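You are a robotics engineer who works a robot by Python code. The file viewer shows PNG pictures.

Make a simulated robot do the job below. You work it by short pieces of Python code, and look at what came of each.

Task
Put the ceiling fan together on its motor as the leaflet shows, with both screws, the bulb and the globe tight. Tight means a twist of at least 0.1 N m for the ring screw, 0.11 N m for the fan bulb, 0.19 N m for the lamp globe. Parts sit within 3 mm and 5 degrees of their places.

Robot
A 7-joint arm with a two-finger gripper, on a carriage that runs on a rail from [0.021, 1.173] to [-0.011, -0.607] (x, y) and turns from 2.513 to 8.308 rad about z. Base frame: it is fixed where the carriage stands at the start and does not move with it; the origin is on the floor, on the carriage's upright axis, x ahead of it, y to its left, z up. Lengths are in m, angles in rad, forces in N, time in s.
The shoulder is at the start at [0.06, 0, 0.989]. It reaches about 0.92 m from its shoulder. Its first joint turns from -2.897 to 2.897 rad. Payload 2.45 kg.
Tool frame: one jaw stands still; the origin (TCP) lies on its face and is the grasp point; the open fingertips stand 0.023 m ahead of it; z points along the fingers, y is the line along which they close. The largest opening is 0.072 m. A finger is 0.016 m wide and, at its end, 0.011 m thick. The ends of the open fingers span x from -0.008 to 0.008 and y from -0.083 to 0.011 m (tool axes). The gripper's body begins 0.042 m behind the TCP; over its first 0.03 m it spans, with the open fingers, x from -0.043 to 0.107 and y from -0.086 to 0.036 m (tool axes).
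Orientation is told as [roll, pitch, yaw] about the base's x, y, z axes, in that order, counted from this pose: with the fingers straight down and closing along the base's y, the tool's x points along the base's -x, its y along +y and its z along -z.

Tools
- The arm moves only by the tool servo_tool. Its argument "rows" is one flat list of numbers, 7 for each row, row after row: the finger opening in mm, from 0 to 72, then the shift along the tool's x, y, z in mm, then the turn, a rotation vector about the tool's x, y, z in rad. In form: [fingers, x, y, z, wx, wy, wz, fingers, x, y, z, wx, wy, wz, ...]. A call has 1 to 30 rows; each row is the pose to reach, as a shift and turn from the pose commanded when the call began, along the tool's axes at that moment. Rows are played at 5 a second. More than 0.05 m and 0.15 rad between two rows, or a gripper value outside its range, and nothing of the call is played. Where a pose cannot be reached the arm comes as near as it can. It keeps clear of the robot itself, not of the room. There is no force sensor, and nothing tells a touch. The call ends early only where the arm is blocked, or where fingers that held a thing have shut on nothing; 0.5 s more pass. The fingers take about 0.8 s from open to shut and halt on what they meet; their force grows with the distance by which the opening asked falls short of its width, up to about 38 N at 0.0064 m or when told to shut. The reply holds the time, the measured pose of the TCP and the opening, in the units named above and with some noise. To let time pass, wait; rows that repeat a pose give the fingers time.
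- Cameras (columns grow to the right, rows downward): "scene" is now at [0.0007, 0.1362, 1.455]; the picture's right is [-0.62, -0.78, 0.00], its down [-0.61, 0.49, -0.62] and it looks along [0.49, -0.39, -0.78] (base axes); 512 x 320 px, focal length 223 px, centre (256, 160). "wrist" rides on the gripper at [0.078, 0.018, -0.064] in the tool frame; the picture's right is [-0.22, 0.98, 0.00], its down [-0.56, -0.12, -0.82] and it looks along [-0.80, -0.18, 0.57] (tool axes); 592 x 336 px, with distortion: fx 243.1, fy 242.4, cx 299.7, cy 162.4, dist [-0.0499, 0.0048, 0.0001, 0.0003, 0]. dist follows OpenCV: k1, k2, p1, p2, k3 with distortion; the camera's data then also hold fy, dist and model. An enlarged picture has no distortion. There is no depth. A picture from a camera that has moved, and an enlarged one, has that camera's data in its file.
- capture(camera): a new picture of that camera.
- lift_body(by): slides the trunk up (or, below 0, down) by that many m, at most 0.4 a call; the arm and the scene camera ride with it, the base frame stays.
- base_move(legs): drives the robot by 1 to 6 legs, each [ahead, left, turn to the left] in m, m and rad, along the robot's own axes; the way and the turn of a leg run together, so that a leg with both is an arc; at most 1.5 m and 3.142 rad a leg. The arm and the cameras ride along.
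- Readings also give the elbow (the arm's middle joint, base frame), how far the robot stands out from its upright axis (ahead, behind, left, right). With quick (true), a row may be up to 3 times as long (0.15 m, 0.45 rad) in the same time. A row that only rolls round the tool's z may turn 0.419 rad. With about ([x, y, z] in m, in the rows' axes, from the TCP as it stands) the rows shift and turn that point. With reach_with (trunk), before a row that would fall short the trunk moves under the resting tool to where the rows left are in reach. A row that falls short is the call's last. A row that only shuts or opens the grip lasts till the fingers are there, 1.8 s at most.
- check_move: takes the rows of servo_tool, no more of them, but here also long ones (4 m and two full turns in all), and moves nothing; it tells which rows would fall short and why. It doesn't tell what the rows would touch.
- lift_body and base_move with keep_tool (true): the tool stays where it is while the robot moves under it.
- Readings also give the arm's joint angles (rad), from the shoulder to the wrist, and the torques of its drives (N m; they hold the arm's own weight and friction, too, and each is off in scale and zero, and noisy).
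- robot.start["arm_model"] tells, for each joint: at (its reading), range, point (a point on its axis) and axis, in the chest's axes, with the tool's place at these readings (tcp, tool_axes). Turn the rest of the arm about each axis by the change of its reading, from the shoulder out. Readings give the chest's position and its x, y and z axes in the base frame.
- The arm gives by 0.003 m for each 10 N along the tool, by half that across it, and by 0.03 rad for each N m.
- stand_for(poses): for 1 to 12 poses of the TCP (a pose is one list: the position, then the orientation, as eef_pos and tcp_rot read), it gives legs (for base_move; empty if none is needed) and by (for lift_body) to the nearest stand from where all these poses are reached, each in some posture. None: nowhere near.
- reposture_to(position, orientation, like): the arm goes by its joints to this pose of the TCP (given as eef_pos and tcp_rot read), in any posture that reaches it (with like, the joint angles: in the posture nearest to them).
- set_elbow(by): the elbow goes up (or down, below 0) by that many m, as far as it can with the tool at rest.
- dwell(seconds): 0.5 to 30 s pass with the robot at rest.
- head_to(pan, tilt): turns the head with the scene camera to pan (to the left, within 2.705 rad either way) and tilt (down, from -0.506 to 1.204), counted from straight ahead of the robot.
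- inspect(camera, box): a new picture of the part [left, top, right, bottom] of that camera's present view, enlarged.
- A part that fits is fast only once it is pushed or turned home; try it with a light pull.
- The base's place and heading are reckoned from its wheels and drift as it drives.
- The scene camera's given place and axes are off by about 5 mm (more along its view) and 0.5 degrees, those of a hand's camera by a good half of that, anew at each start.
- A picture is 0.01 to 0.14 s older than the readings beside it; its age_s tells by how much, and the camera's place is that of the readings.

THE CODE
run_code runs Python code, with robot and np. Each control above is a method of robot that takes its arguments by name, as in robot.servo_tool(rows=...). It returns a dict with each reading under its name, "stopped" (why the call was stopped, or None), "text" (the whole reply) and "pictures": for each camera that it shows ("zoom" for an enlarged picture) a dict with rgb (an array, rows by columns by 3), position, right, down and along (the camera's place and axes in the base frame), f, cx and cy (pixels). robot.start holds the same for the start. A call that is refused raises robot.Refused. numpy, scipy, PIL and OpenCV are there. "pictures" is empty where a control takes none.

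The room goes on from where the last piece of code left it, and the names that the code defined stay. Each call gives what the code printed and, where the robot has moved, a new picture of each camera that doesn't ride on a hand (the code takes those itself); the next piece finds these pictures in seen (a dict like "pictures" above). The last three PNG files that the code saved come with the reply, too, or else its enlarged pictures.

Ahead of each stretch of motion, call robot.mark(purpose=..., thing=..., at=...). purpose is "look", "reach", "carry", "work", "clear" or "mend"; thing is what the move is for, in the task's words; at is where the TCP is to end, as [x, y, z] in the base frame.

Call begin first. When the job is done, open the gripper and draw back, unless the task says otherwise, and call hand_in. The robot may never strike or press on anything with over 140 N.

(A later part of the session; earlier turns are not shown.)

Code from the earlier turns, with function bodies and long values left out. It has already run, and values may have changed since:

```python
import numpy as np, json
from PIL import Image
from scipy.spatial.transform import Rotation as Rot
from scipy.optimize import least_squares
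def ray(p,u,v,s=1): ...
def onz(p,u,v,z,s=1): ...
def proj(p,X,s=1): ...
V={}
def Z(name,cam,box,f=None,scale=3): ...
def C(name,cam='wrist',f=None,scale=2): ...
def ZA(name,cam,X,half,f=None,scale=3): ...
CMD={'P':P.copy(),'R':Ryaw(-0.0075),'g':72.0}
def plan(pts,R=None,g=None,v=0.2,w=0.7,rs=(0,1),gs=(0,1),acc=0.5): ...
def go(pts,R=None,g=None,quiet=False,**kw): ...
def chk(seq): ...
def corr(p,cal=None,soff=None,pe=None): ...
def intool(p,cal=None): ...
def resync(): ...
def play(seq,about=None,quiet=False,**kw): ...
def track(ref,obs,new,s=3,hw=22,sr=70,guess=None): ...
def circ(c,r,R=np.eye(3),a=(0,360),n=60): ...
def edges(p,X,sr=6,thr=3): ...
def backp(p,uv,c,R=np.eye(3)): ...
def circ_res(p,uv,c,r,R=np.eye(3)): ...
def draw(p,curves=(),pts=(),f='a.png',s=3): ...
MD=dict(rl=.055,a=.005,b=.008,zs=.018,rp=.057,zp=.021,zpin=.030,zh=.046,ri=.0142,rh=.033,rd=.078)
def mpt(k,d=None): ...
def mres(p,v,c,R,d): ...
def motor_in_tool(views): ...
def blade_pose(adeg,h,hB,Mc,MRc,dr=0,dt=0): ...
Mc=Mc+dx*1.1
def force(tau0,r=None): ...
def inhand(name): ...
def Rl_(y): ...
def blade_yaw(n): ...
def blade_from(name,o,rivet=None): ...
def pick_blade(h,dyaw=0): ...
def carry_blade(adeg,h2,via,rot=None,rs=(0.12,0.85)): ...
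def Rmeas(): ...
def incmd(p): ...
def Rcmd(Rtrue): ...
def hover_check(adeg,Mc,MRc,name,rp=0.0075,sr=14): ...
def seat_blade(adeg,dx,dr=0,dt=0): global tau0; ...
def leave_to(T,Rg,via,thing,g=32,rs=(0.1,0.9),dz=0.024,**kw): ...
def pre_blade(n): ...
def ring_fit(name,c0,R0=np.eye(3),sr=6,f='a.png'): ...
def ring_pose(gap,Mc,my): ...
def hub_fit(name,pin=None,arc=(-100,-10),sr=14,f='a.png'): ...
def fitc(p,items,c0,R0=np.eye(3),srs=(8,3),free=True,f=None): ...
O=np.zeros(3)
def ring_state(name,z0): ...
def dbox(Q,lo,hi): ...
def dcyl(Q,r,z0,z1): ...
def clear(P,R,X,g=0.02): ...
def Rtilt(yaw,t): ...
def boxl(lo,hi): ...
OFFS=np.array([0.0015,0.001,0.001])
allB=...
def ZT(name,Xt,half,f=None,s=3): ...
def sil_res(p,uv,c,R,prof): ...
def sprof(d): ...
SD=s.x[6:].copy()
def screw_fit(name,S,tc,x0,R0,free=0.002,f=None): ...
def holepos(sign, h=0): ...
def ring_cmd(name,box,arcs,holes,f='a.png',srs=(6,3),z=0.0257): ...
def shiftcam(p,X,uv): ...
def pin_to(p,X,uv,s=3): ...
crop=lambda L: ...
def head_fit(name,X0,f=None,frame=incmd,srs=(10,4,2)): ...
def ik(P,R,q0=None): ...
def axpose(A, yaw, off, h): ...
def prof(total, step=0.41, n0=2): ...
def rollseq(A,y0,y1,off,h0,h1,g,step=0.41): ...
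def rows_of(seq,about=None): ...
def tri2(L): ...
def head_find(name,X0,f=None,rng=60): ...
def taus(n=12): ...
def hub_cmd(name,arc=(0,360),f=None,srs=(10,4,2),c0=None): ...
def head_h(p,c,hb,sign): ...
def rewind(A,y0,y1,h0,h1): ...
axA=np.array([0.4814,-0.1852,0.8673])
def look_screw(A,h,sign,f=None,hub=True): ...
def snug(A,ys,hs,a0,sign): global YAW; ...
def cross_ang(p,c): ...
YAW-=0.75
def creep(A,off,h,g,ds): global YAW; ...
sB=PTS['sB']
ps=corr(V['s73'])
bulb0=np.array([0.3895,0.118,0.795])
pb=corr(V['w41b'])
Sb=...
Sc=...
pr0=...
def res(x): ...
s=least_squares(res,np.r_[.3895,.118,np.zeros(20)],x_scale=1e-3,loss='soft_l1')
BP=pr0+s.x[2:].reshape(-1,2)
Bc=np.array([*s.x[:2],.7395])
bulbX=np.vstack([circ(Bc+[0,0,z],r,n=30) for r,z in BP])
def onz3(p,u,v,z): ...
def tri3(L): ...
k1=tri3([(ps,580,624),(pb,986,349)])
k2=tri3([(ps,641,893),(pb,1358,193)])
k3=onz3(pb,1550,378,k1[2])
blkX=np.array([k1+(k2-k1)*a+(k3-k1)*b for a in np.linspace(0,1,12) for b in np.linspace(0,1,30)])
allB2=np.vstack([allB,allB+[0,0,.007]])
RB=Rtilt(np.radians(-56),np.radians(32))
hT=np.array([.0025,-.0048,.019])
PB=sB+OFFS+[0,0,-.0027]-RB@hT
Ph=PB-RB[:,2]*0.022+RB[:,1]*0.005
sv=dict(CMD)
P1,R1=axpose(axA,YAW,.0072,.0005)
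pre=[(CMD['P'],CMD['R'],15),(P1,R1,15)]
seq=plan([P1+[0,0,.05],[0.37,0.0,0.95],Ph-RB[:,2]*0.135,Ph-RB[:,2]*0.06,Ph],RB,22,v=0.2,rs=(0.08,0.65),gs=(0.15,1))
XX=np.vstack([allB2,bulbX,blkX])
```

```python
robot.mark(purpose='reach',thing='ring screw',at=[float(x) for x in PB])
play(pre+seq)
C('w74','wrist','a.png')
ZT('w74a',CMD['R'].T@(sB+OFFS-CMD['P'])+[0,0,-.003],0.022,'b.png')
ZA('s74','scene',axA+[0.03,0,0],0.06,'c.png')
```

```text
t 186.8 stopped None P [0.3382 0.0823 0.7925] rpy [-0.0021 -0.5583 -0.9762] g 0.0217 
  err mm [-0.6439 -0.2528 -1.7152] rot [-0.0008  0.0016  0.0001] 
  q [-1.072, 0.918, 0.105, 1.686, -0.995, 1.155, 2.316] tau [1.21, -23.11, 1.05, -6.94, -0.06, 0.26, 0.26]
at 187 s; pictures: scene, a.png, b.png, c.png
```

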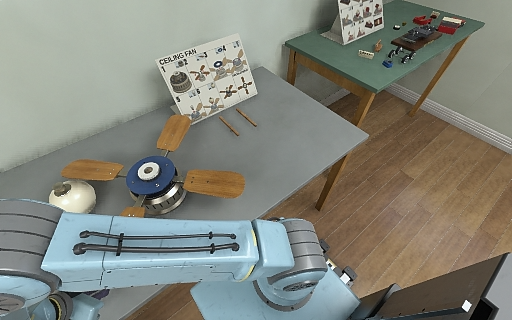

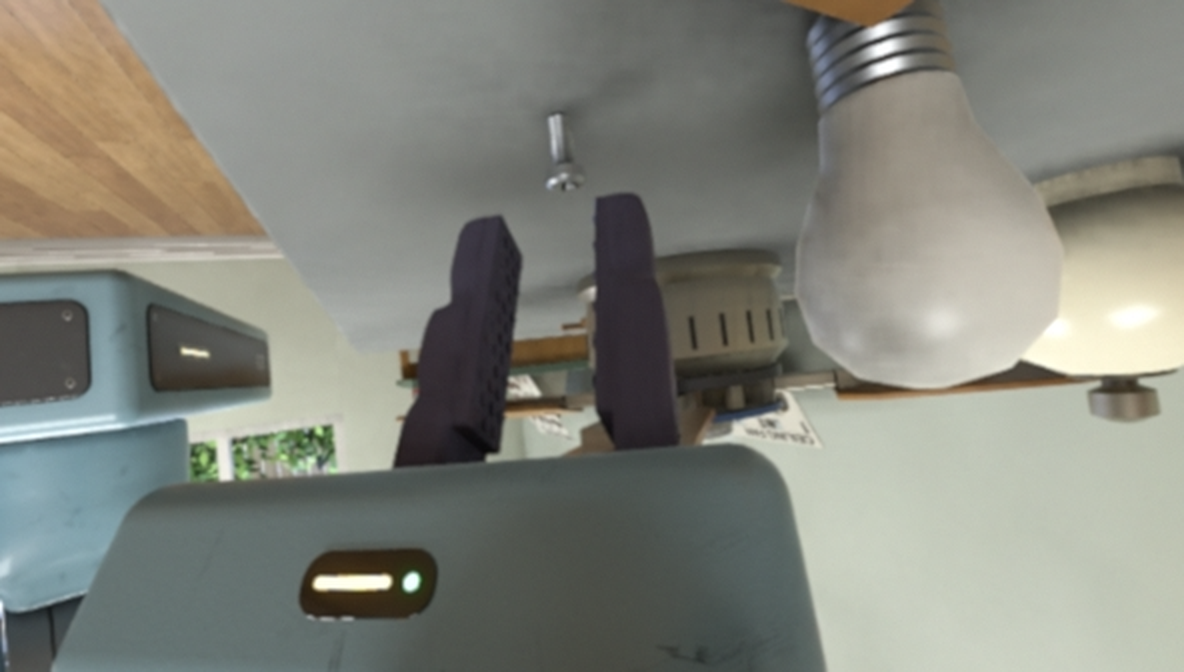

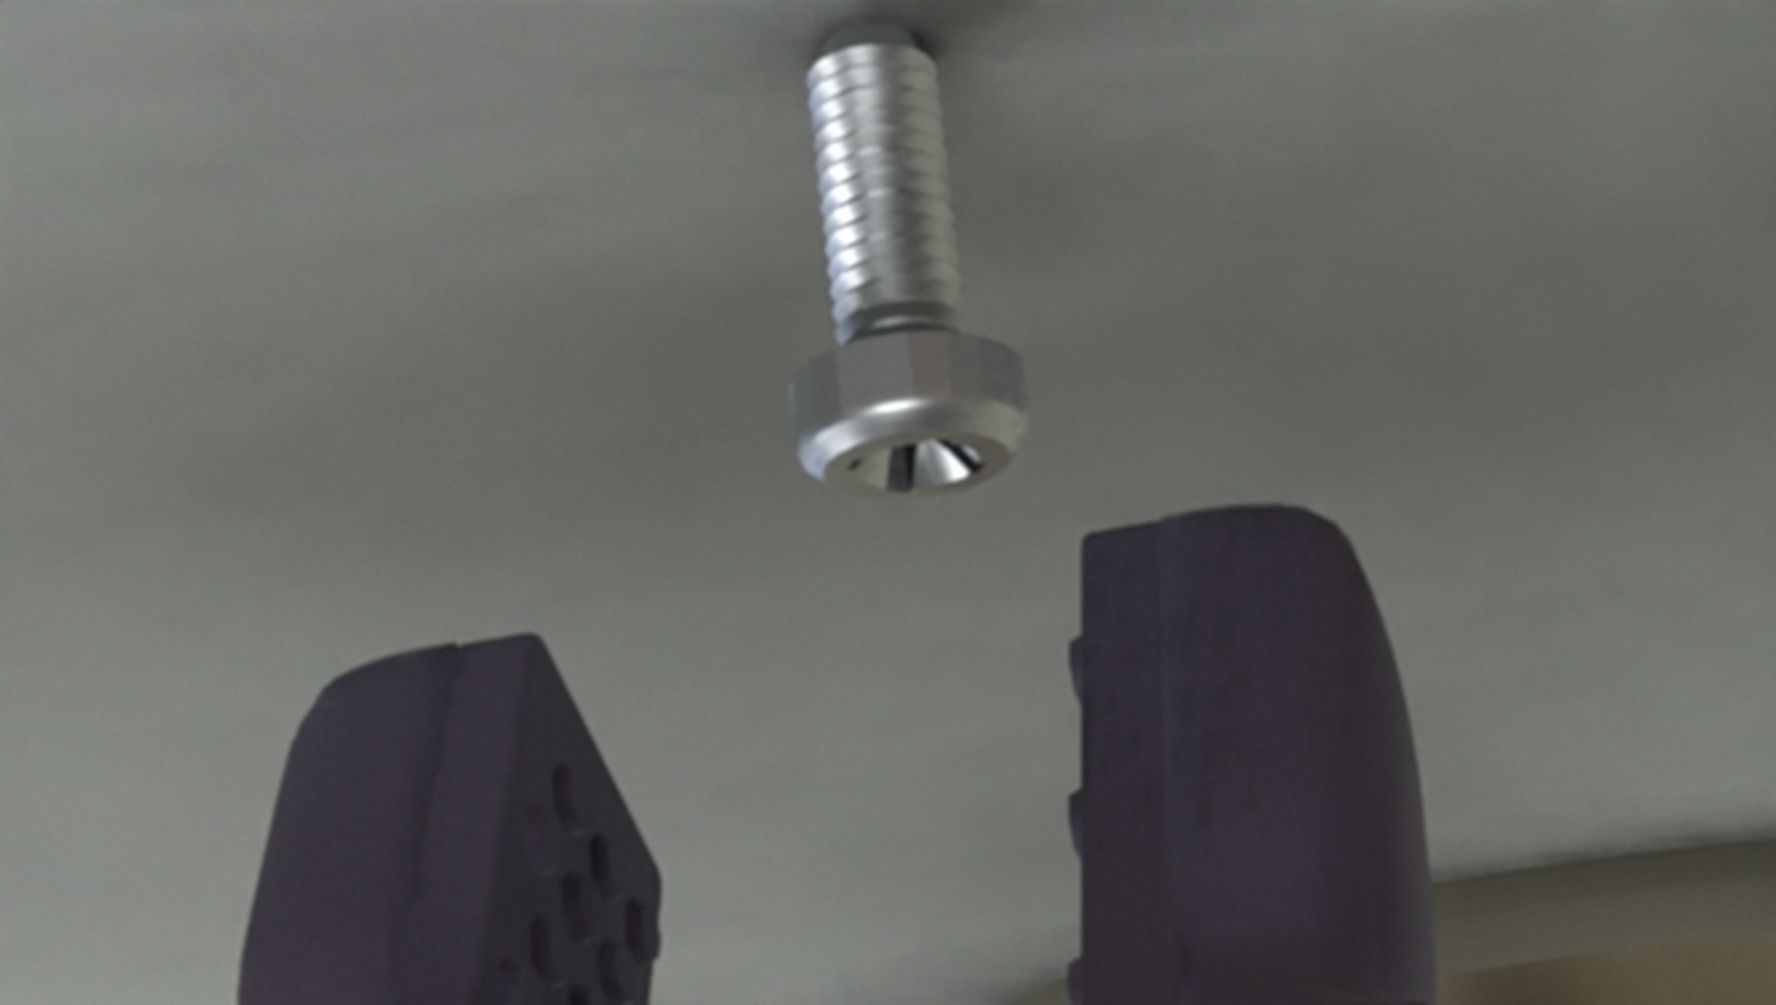

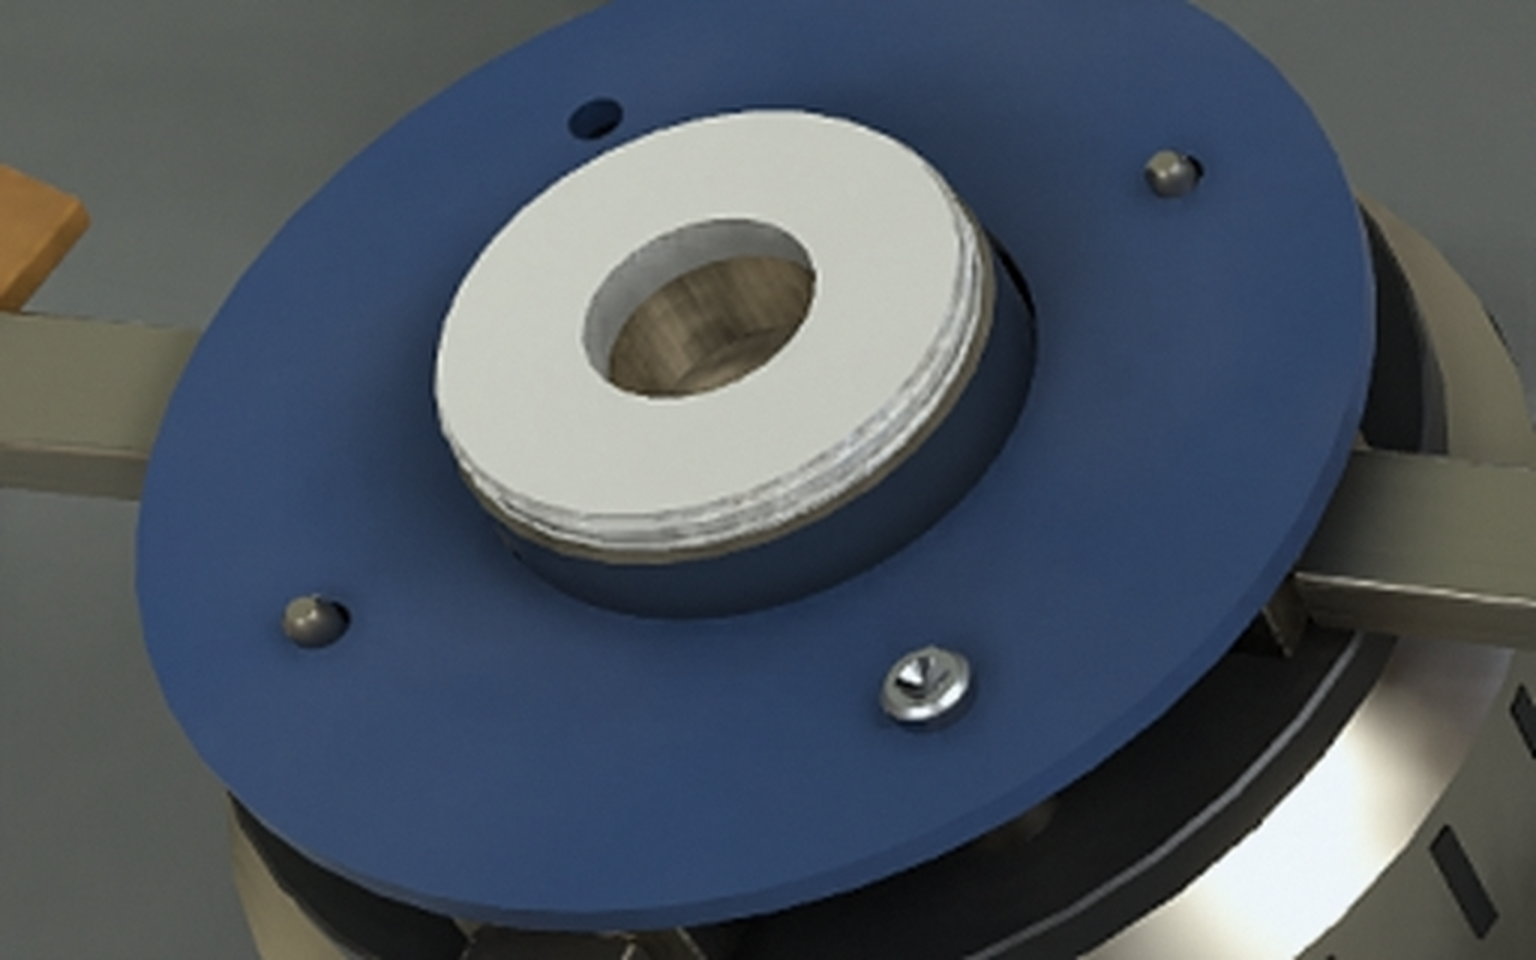

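```python
S=[(870,20),(808,76),(814,150),(823,230),(832,315),(936,66),(945,160),(953,240),(960,305),(789,388),(792,420),(797,455),(825,483),(870,495),(920,494),(975,480),(1010,460),(1029,420),(1024,370)]
Rm=Rmeas()
stB,RsB=screw_fit('w74a',S,np.array([916,462]),Rm.T@(sB+OFFS-CMD['P']),Rm.T,free=0.003,f='a.png')
topB=CMD['P']+Rm@stB;print((topB-sB-OFFS)*1e3)
Z('w74b','wrist',(380,0,592,215),'b.png')
```

```text
screw top [-0.4757 -8.8676 40.092 ] tilt [ 0.0001 -0.0004] rms 1.11 sd [0.3639 0.1255 0.4576 2.9053 2.449 ]
[ 1.8853 -1.2049 -0.3347]
at 187 s; pictures: a.png, b.png
```

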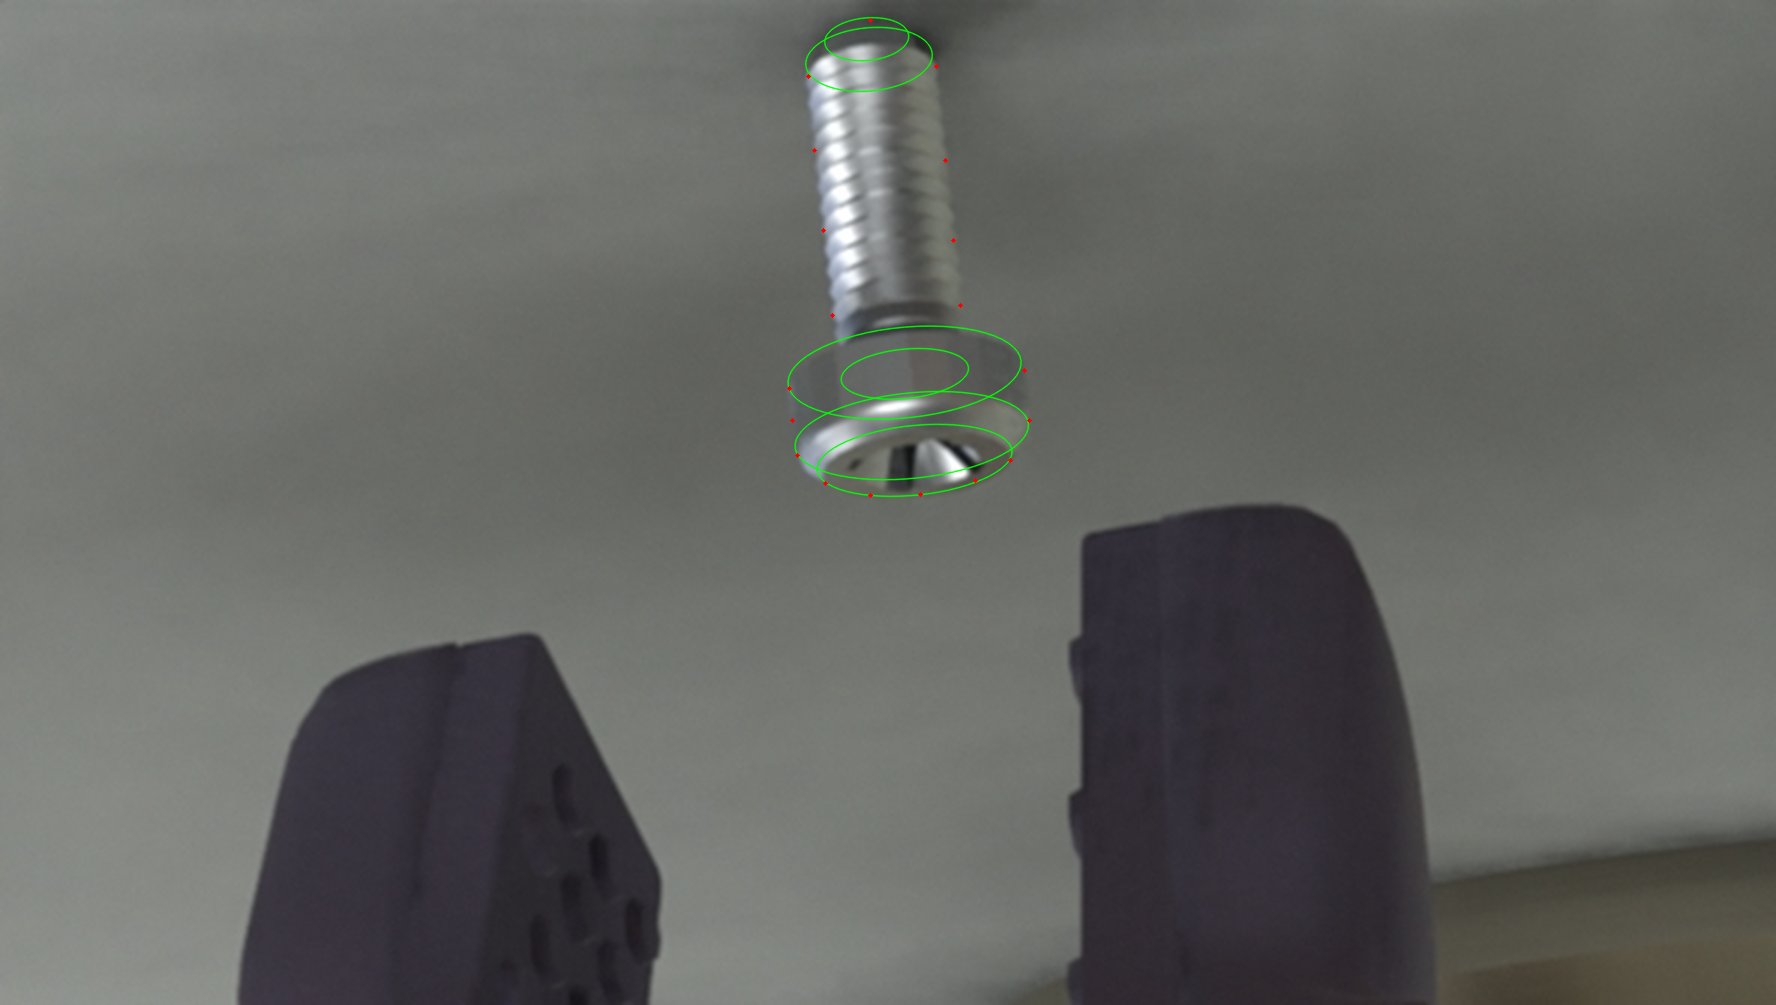

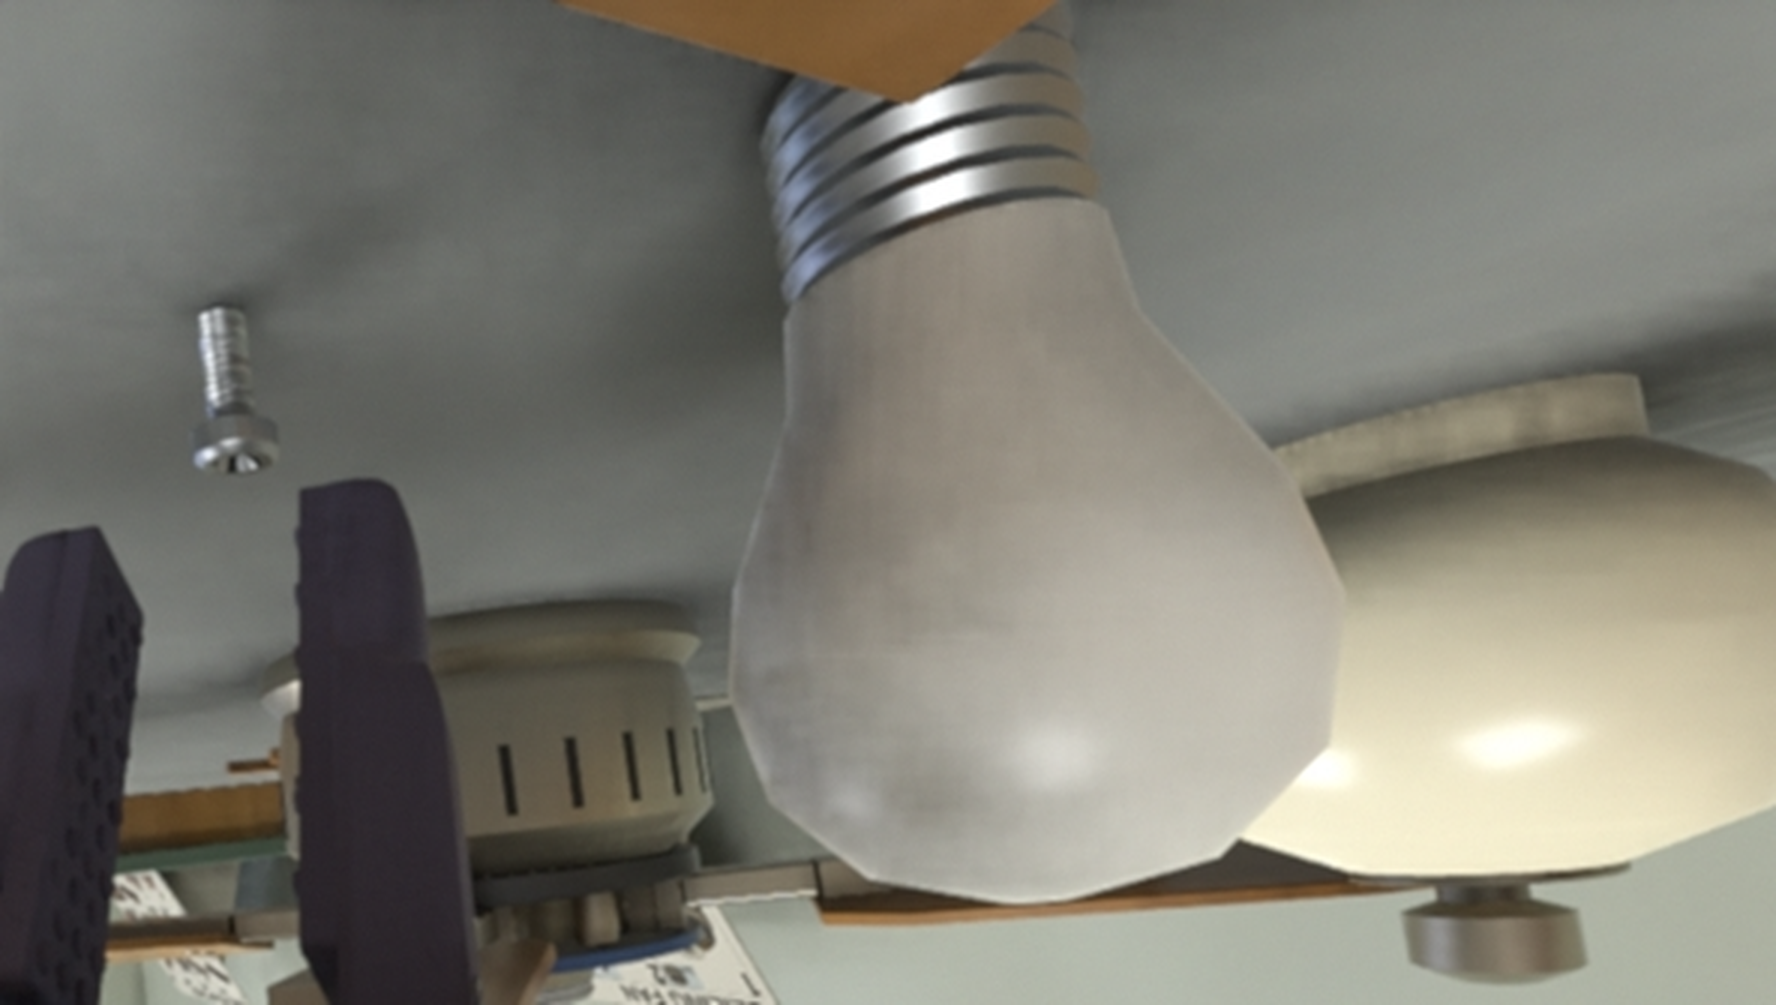

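```python
PB=topB+[0,0,-.0027]-Rm@hT
go(PB+RB[:,1]*0.0028,None,16,v=0.04)
ZT('w75a',np.array([.004,-.007,.026]),0.02,'a.png')
```

```text
t 188.4 stopped None P [0.3439 0.0685 0.7748] rpy [-0.0021 -0.5581 -0.9759] g 0.0157 
  err mm [-1.512  -1.9551 -0.4336] rot [-0.0006  0.0017  0.0004] 
  q [-1.058, 0.942, 0.093, 1.716, -1.004, 1.091, 2.358] tau [1.15, -23.49, 0.87, -5.98, -0.12, 0.29, 0.26]
at 188 s; pictures: scene, a.png
```

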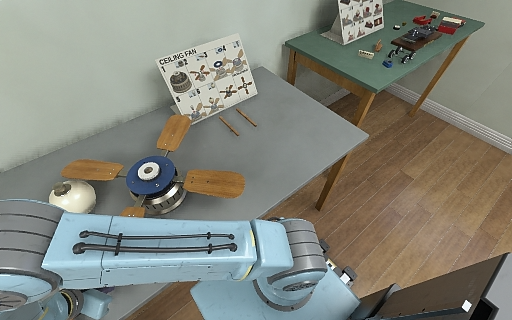

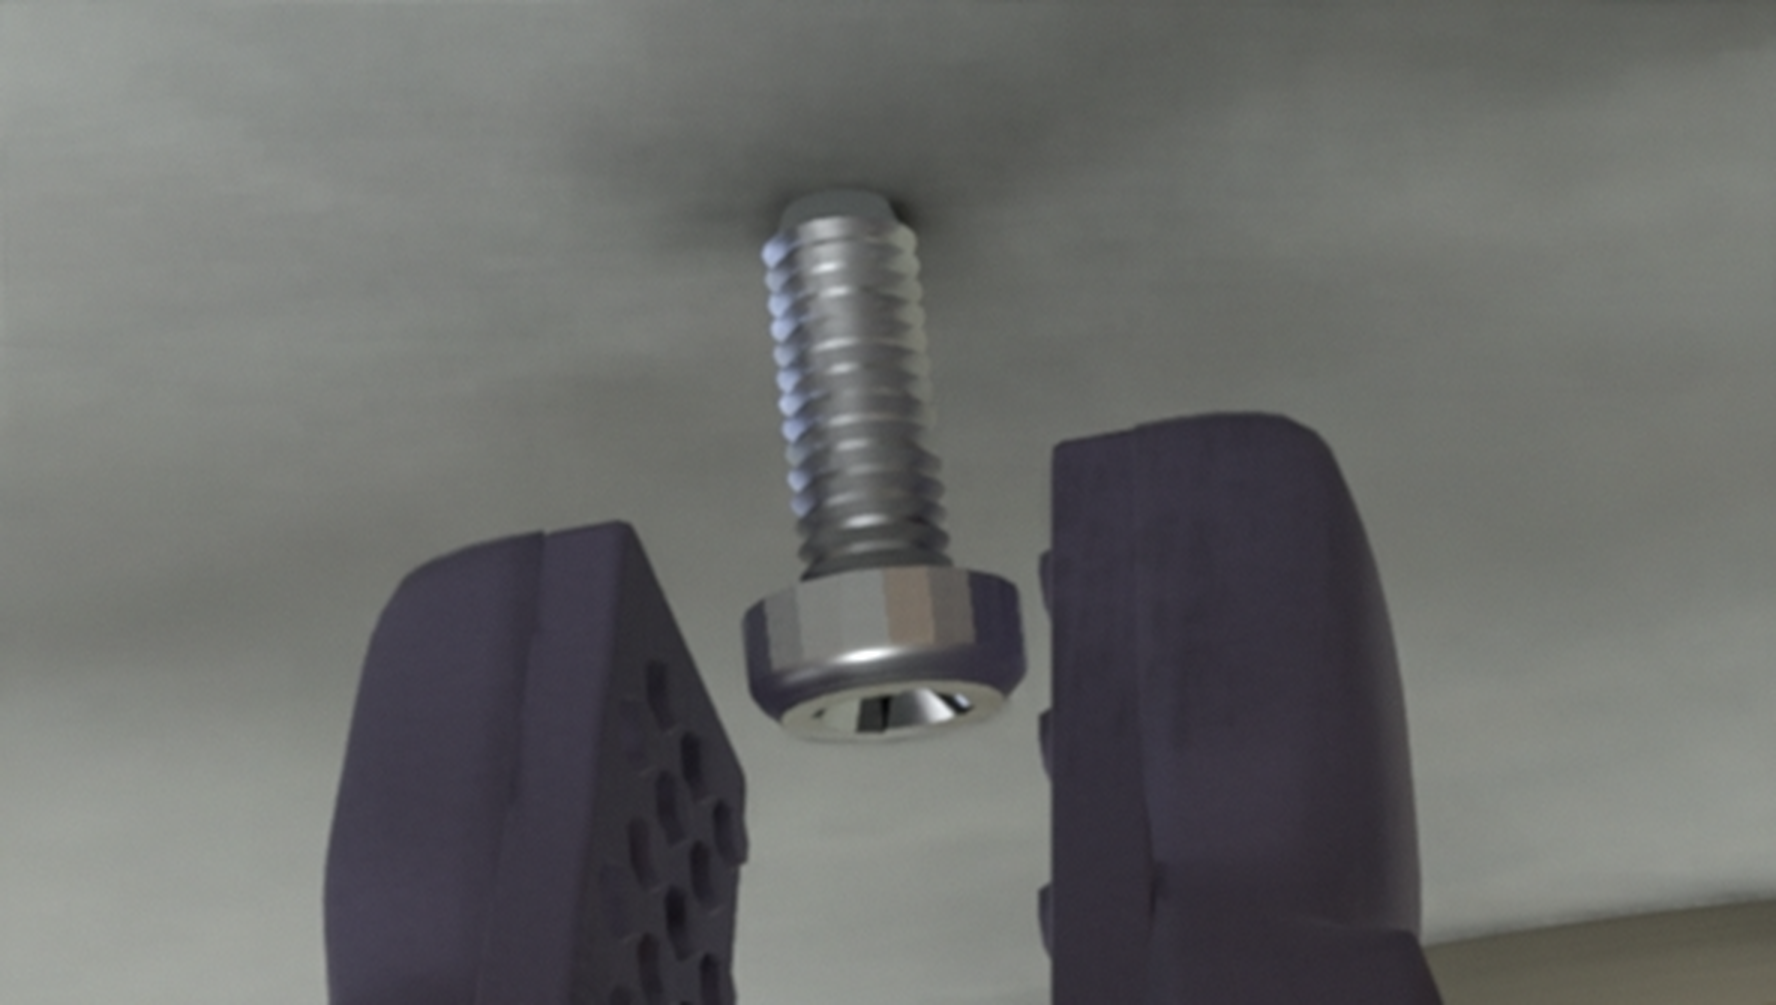

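```python
S=[(835,189),(762,255),(771,328),(782,430),(794,530),(917,240),(925,315),(943,465),(950,538),(742,622),(749,690),(782,725),(830,742),(900,738),(975,722),(1008,697),(1026,665),(1019,590)]
Rm=Rmeas()
stB,RsB=screw_fit('w75a',S,np.array([894,711]),[.001,-.007,.017],Rm.T,free=0.003)
print('head centre',(stB+RsB@[0,0,-.0027])*1e3)
```

```text
screw top [ 1.9277 -6.8212 15.989 ] tilt [-0.001  -0.0001] rms 1.52 sd [0.2725 0.0917 0.2864 3.1574 2.6319]
head centre [ 3.3565 -6.8178 18.2799]
at 188 s; pictures: none, as the robot has not moved
```

```python
Pg=CMD['P']+RB@np.array([0,-.0018,-.0005])
play([(Pg,RB,16),(Pg,RB,16),(Pg,RB,0)])
ZT('w76a',np.array([.004,-.007,.026]),0.02,'a.png')
holeB=np.array([0.5383+.057,-0.1860-.0007,0.8660])
tipTB=hT+RB.T@[0,0,-.0176]
for yaw in (-90,-75,75,90,100,110,120):
    R=Rtilt(np.radians(yaw),np.radians(32));P=holeB+[0,0,-.009]-R@tipTB
    print(yaw,round(1e3*clear(P-OFFS,R,allB2[np.linalg.norm(allB2[:,:2]-Mc[:2],axis=1)>.085],.0096),1),round(1e3*clear(P,R,np.vstack([circ([.5383,-.186,z],.0333) for z in (.87,.878,.8857)]),.0096),1),ik(P,R,[0.2,0.7,0.7,1.7,-0.9,1,-yaw/57])[0])
```

```text
t 190.0 stopped None P [0.3445 0.0677 0.7747] rpy [-0.0017 -0.5579 -0.9779] g 0.0099 
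  err mm [ 0.7579 -1.9412 -0.9769] rot [-0.0004  0.0015 -0.0014] 
  q [-1.059, 0.941, 0.091, 1.719, -1.004, 1.089, 2.361] tau [1.31, -23.79, 1.01, -6.32, -0.1, 0.33, 0.23]
-90 6.7 2.9 [-0.2647  0.8678  0.2886  1.4356 -1.1889  1.5065  1.9926]
-75 9.9 0.8 [-0.2728  0.8144  0.2828  1.5534 -1.2278  1.3258  1.9292]
75 47.4 1.2 [ 0.5061  0.9013  0.9251  1.8105 -0.491   0.5537 -1.0575]
90 23.8 2.9 [ 0.4937  0.9491  0.932   1.7066 -0.4597  0.7797 -1.4443]
100 21.1 1.9 [ 0.463   0.9691  0.9107  1.6313 -0.4587  0.9349 -1.6808]
110 20.8 0.2 [ 0.42    0.9839  0.8758  1.5534 -0.4737  1.091  -1.9048]
120 22.3 -0.1 [ 0.3683  0.9963  0.8318  1.4747 -0.5037  1.2452 -2.1203]
at 190 s; pictures: scene, a.png
```

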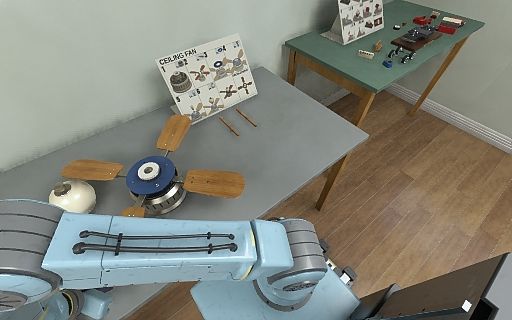

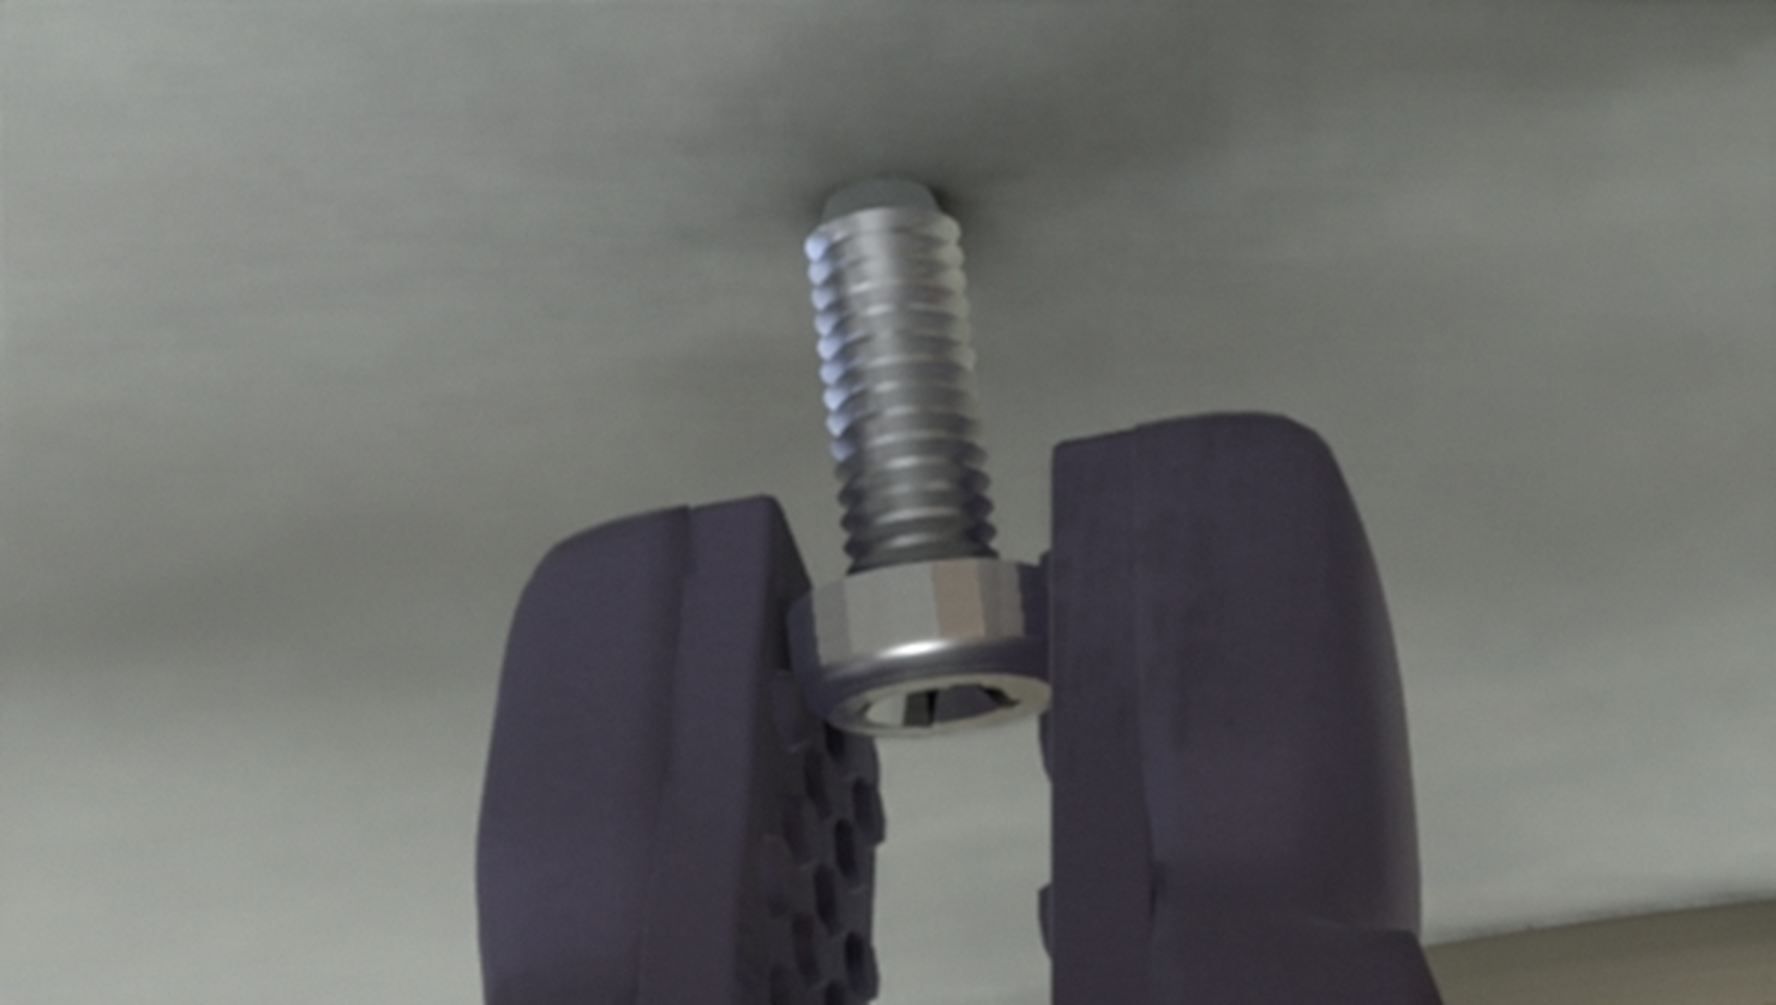

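```python
topTB=np.array([.0017,-.0050,.0165]);axTB=Rmeas().T@[0,0,1];tipTB=topTB-axTB*SD[5]
RH=Rtilt(np.radians(92),np.radians(32));PH=holeB+[0.001,0,.010]-RH@tipTB
zb=RB[:,2]
seq=plan([CMD['P']-zb*0.06,CMD['P']-zb*0.16,[0.42,0.0,0.985],PH+[0,0,.07],PH],np.array([0,0,np.radians(148)]),0,v=0.2,w=0.62,rs=(0.2,0.9))
seq2=[]
for P,R,g in seq:
    a=Rot.from_matrix(R@RB.T).as_rotvec()[2];s=a/np.radians(148)
    seq2.append((P,Rtilt(np.radians(-56)+a,np.radians(32-20*np.sin(np.pi*s))),g))
print([round(1e3*clear(P-OFFS,R,XX,.01)) for P,R,g in seq2])
print([round(1e3*np.linalg.norm(XX-(P-OFFS+R@tipTB),axis=1).min()) for P,R,g in seq2])
print(max(np.linalg.norm(Rot.from_matrix(a[1]@b[1].T).as_rotvec()) for a,b in zip(seq2,seq2[1:])));chk(seq2)
```

```text
[8, 23, 32, 51, 60, 59, 60, 60, 65, 75, 83, 89, 93, 96, 99, 100, 101, 92, 87, 79, 72, 67, 62, 55, 47, 24, 6, 5]
[62, 54, 51, 65, 73, 68, 62, 58, 60, 65, 72, 78, 82, 85, 88, 90, 91, 92, 83, 76, 69, 59, 52, 45, 38, 25, 20, 17]
0.13454502712787575
28 every row is in reach
at 190 s; pictures: scene
```

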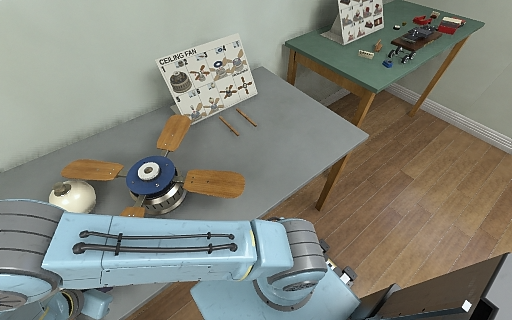

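```python
robot.mark(purpose='carry',thing='ring screw',at=[float(x) for x in PH-[0,0,.019]])
play(seq2)
C('w77','wrist','a.png')
ZT('w77a',tipTB+[0,0,-.002],0.022,'b.png');ZA('s77','scene',holeB+[0,0,0.015],0.04,'c.png')
```

```text
t 196.2 stopped None P [ 0.5904 -0.1946  0.9087] rpy [ 0.0038 -0.5622  1.6056] g 0.0099 
  err mm [-1.1732 -0.4704 -2.4857] rot [0.0036 0.0033 0.0019] 
  q [0.583, 1.054, 1.159, 1.681, -0.771, 0.927, -1.286] tau [0.85, -21.66, 9.55, -6.4, 0.3, -0.24, 0.25]
at 196 s; pictures: scene, a.png, b.png, c.png
```

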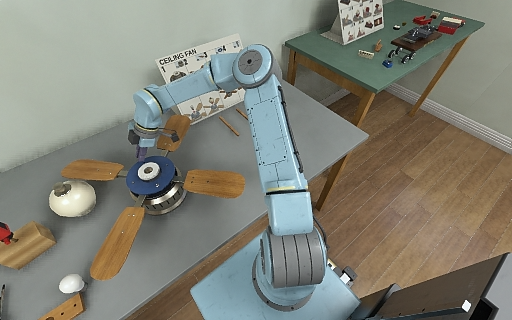

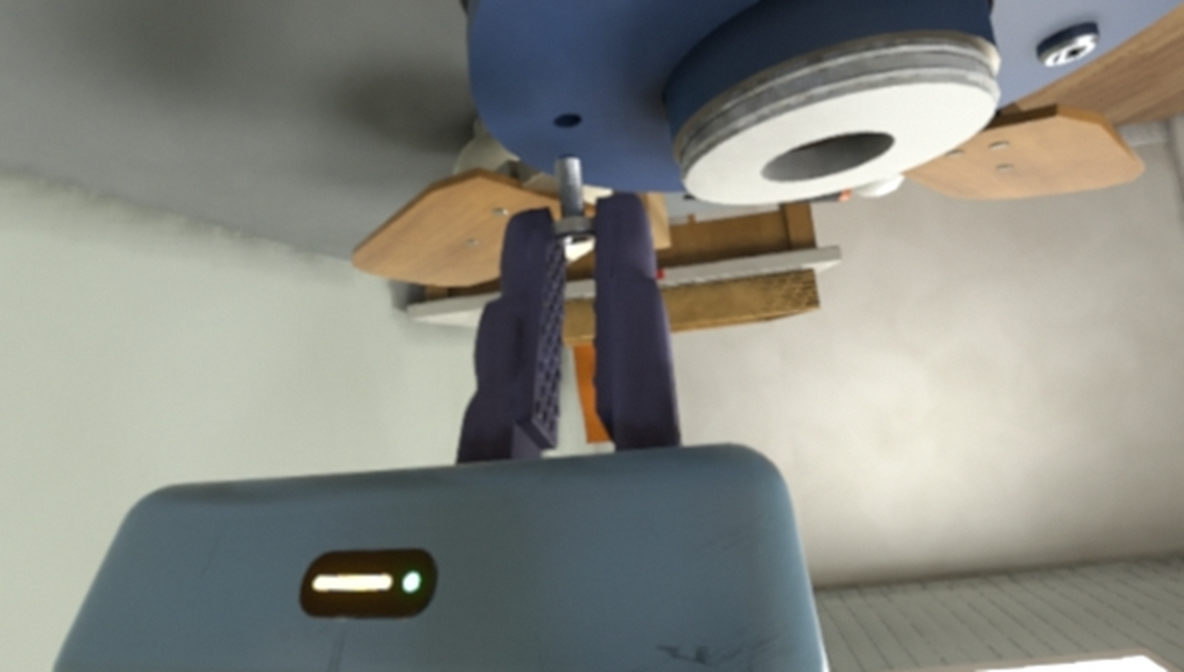

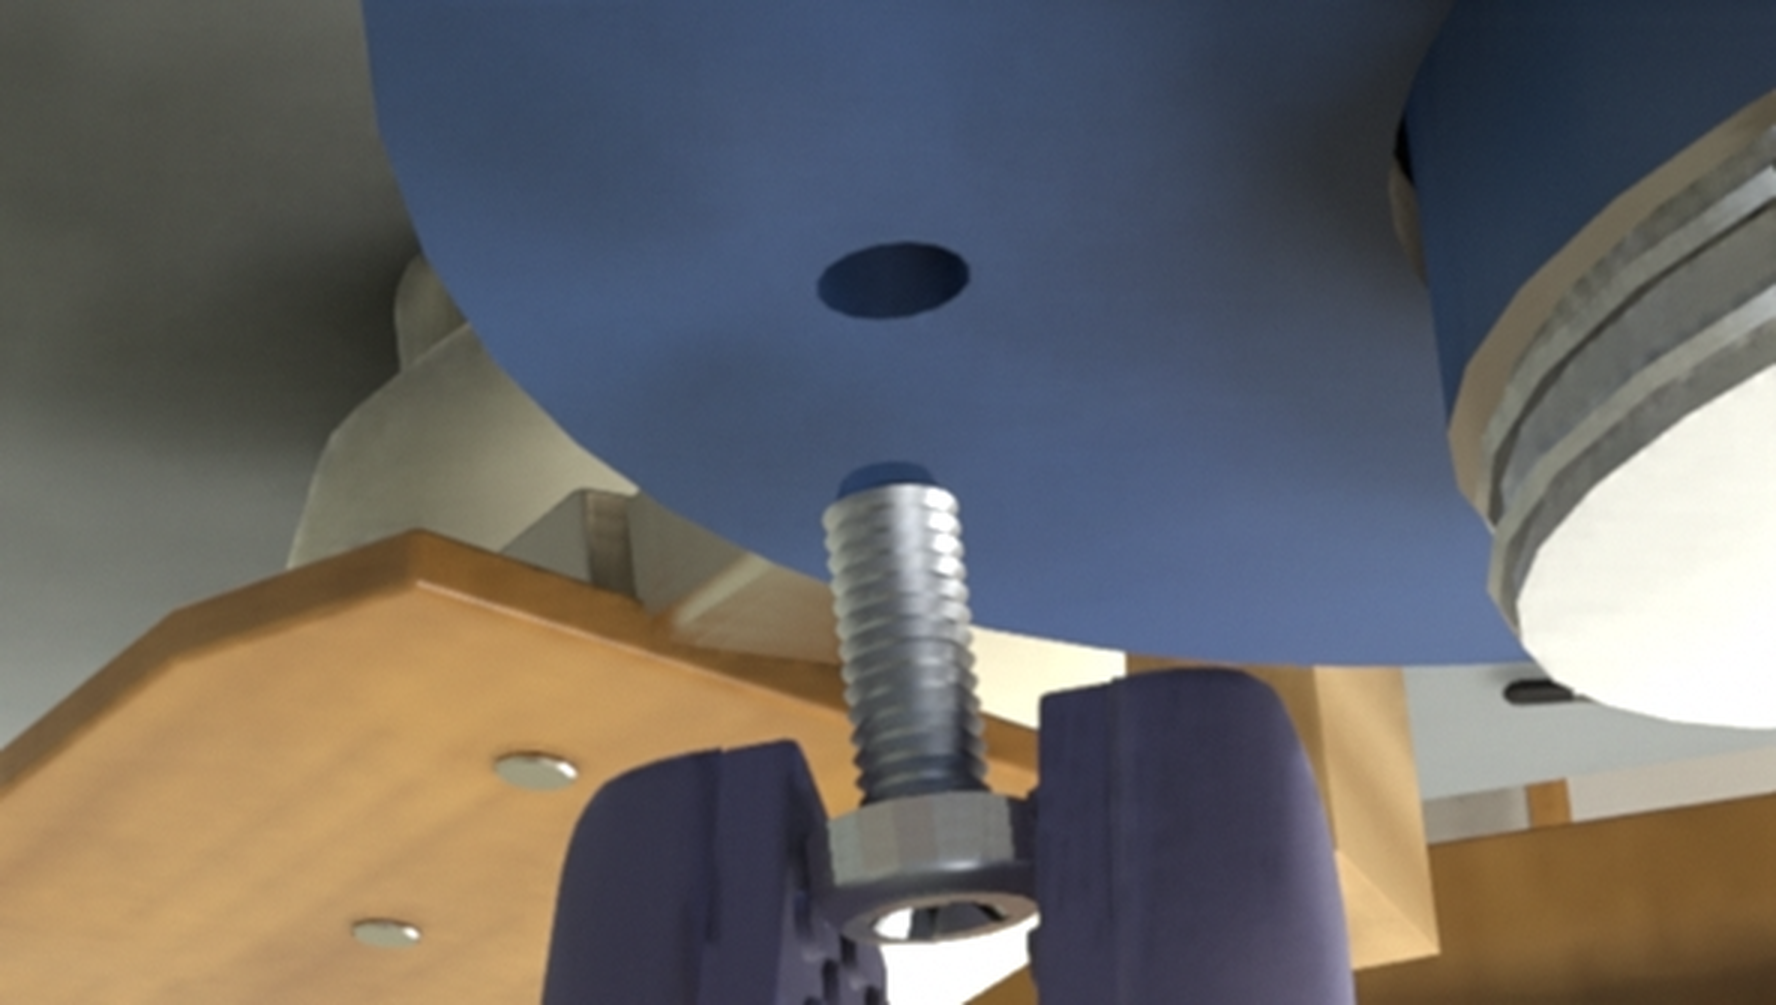

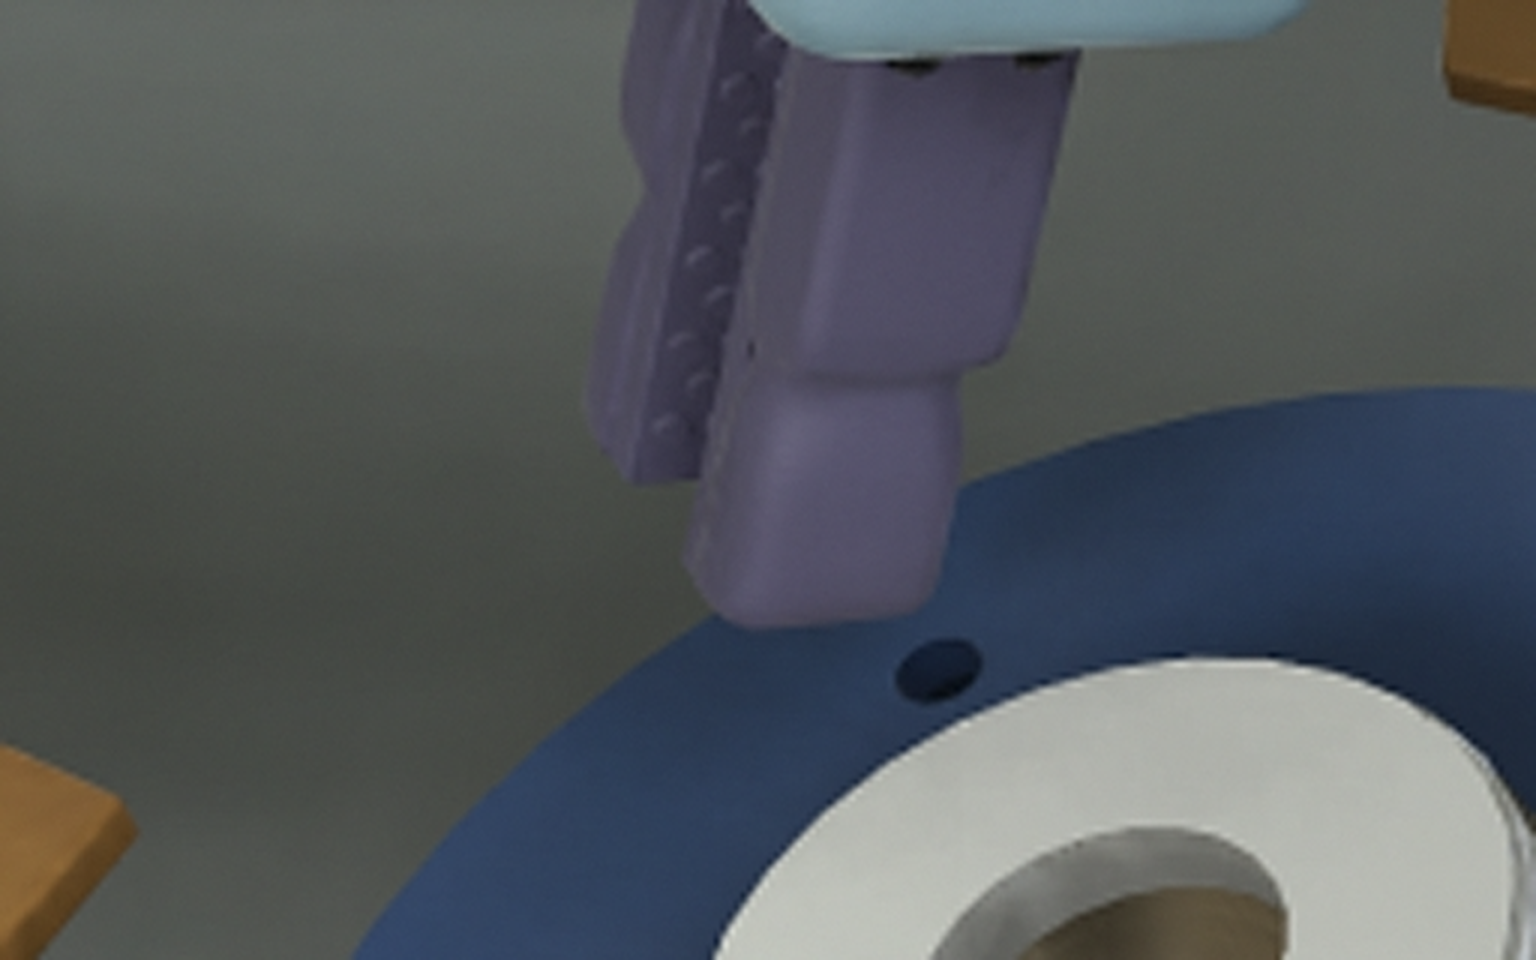

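```python
Z('w77b','wrist',(225,0,555,130));p=incmd(V['w77b'])
c,R,e=fitc(p,[(O,MD['rh'],(0,360),70),(O,MD['ri'],(0,360),40)],np.array([.5383,-.186,.8858]),srs=(4,2,1.5),free=True,f='a.png');print(c,Rot.from_matrix(R).as_rotvec(),e)
pa=incmd(V['w77a'])
c2,R2,e=fitc(pa,[(np.array([.057,0,0]),.0035,(0,360),40),(O,.076,(-10,75),40)],np.array([.5383,-.186,.8663]),Rot.from_euler('z',-.012).as_matrix(),srs=(12,5,2),free=False,f='b.png');print(c2,c2+R2@[.057,0,0],e)
o,d=ray(pa,893.5,280.5,3)
for y in (-.1885,-.1875,-.1865,-.1855):print(o+d*(y-o[1])/d[1])
# head size check: screw A at known place against screw B
pA=intool(V['w48a']);XA=np.array([-0.2,-7.2,18.1])*1e-3
def ang(p,a,b): return np.arccos(ray(p,*a,3)[1]@ray(p,*b,3)[1])
dA=np.linalg.norm(XA+[0,0,.0012]-pA['position']);D=ang(pA,(727,497),(996,500))*dA;print(D,dA)
p5=intool(V['w75a']);dB=D/ang(p5,(749,690),(1026,665));o,d=ray(p5,887.5,677.5,3);print((o+d*dB)*1e3+axTB*1.2)
print('tip',CMD['P']+Rmeas()@tipTB,proj(pa,CMD['P']+Rmeas()@tipTB,3),Rmeas()@axTB)
```

```text
[ 0.5376 -0.1857  0.8864] [ 0.003  -0.0005  0.    ] 0.21
[ 0.5379 -0.1862  0.8672] [ 0.5949 -0.1868  0.8672] 0.5
[ 0.5946 -0.1885  0.868 ]
[ 0.5948 -0.1875  0.8675]
[ 0.5949 -0.1865  0.8669]
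[ 0.5951 -0.1855  0.8664]
0.01078743100551247 0.12044451798983684
[ 2.6909 -6.6519 15.4377]
tip [ 0.5962 -0.1866  0.876 ] [[888.8979 478.204 ]] [ 0.0037 -0.004   1.    ]
at 196 s; pictures: a.png, b.png
```

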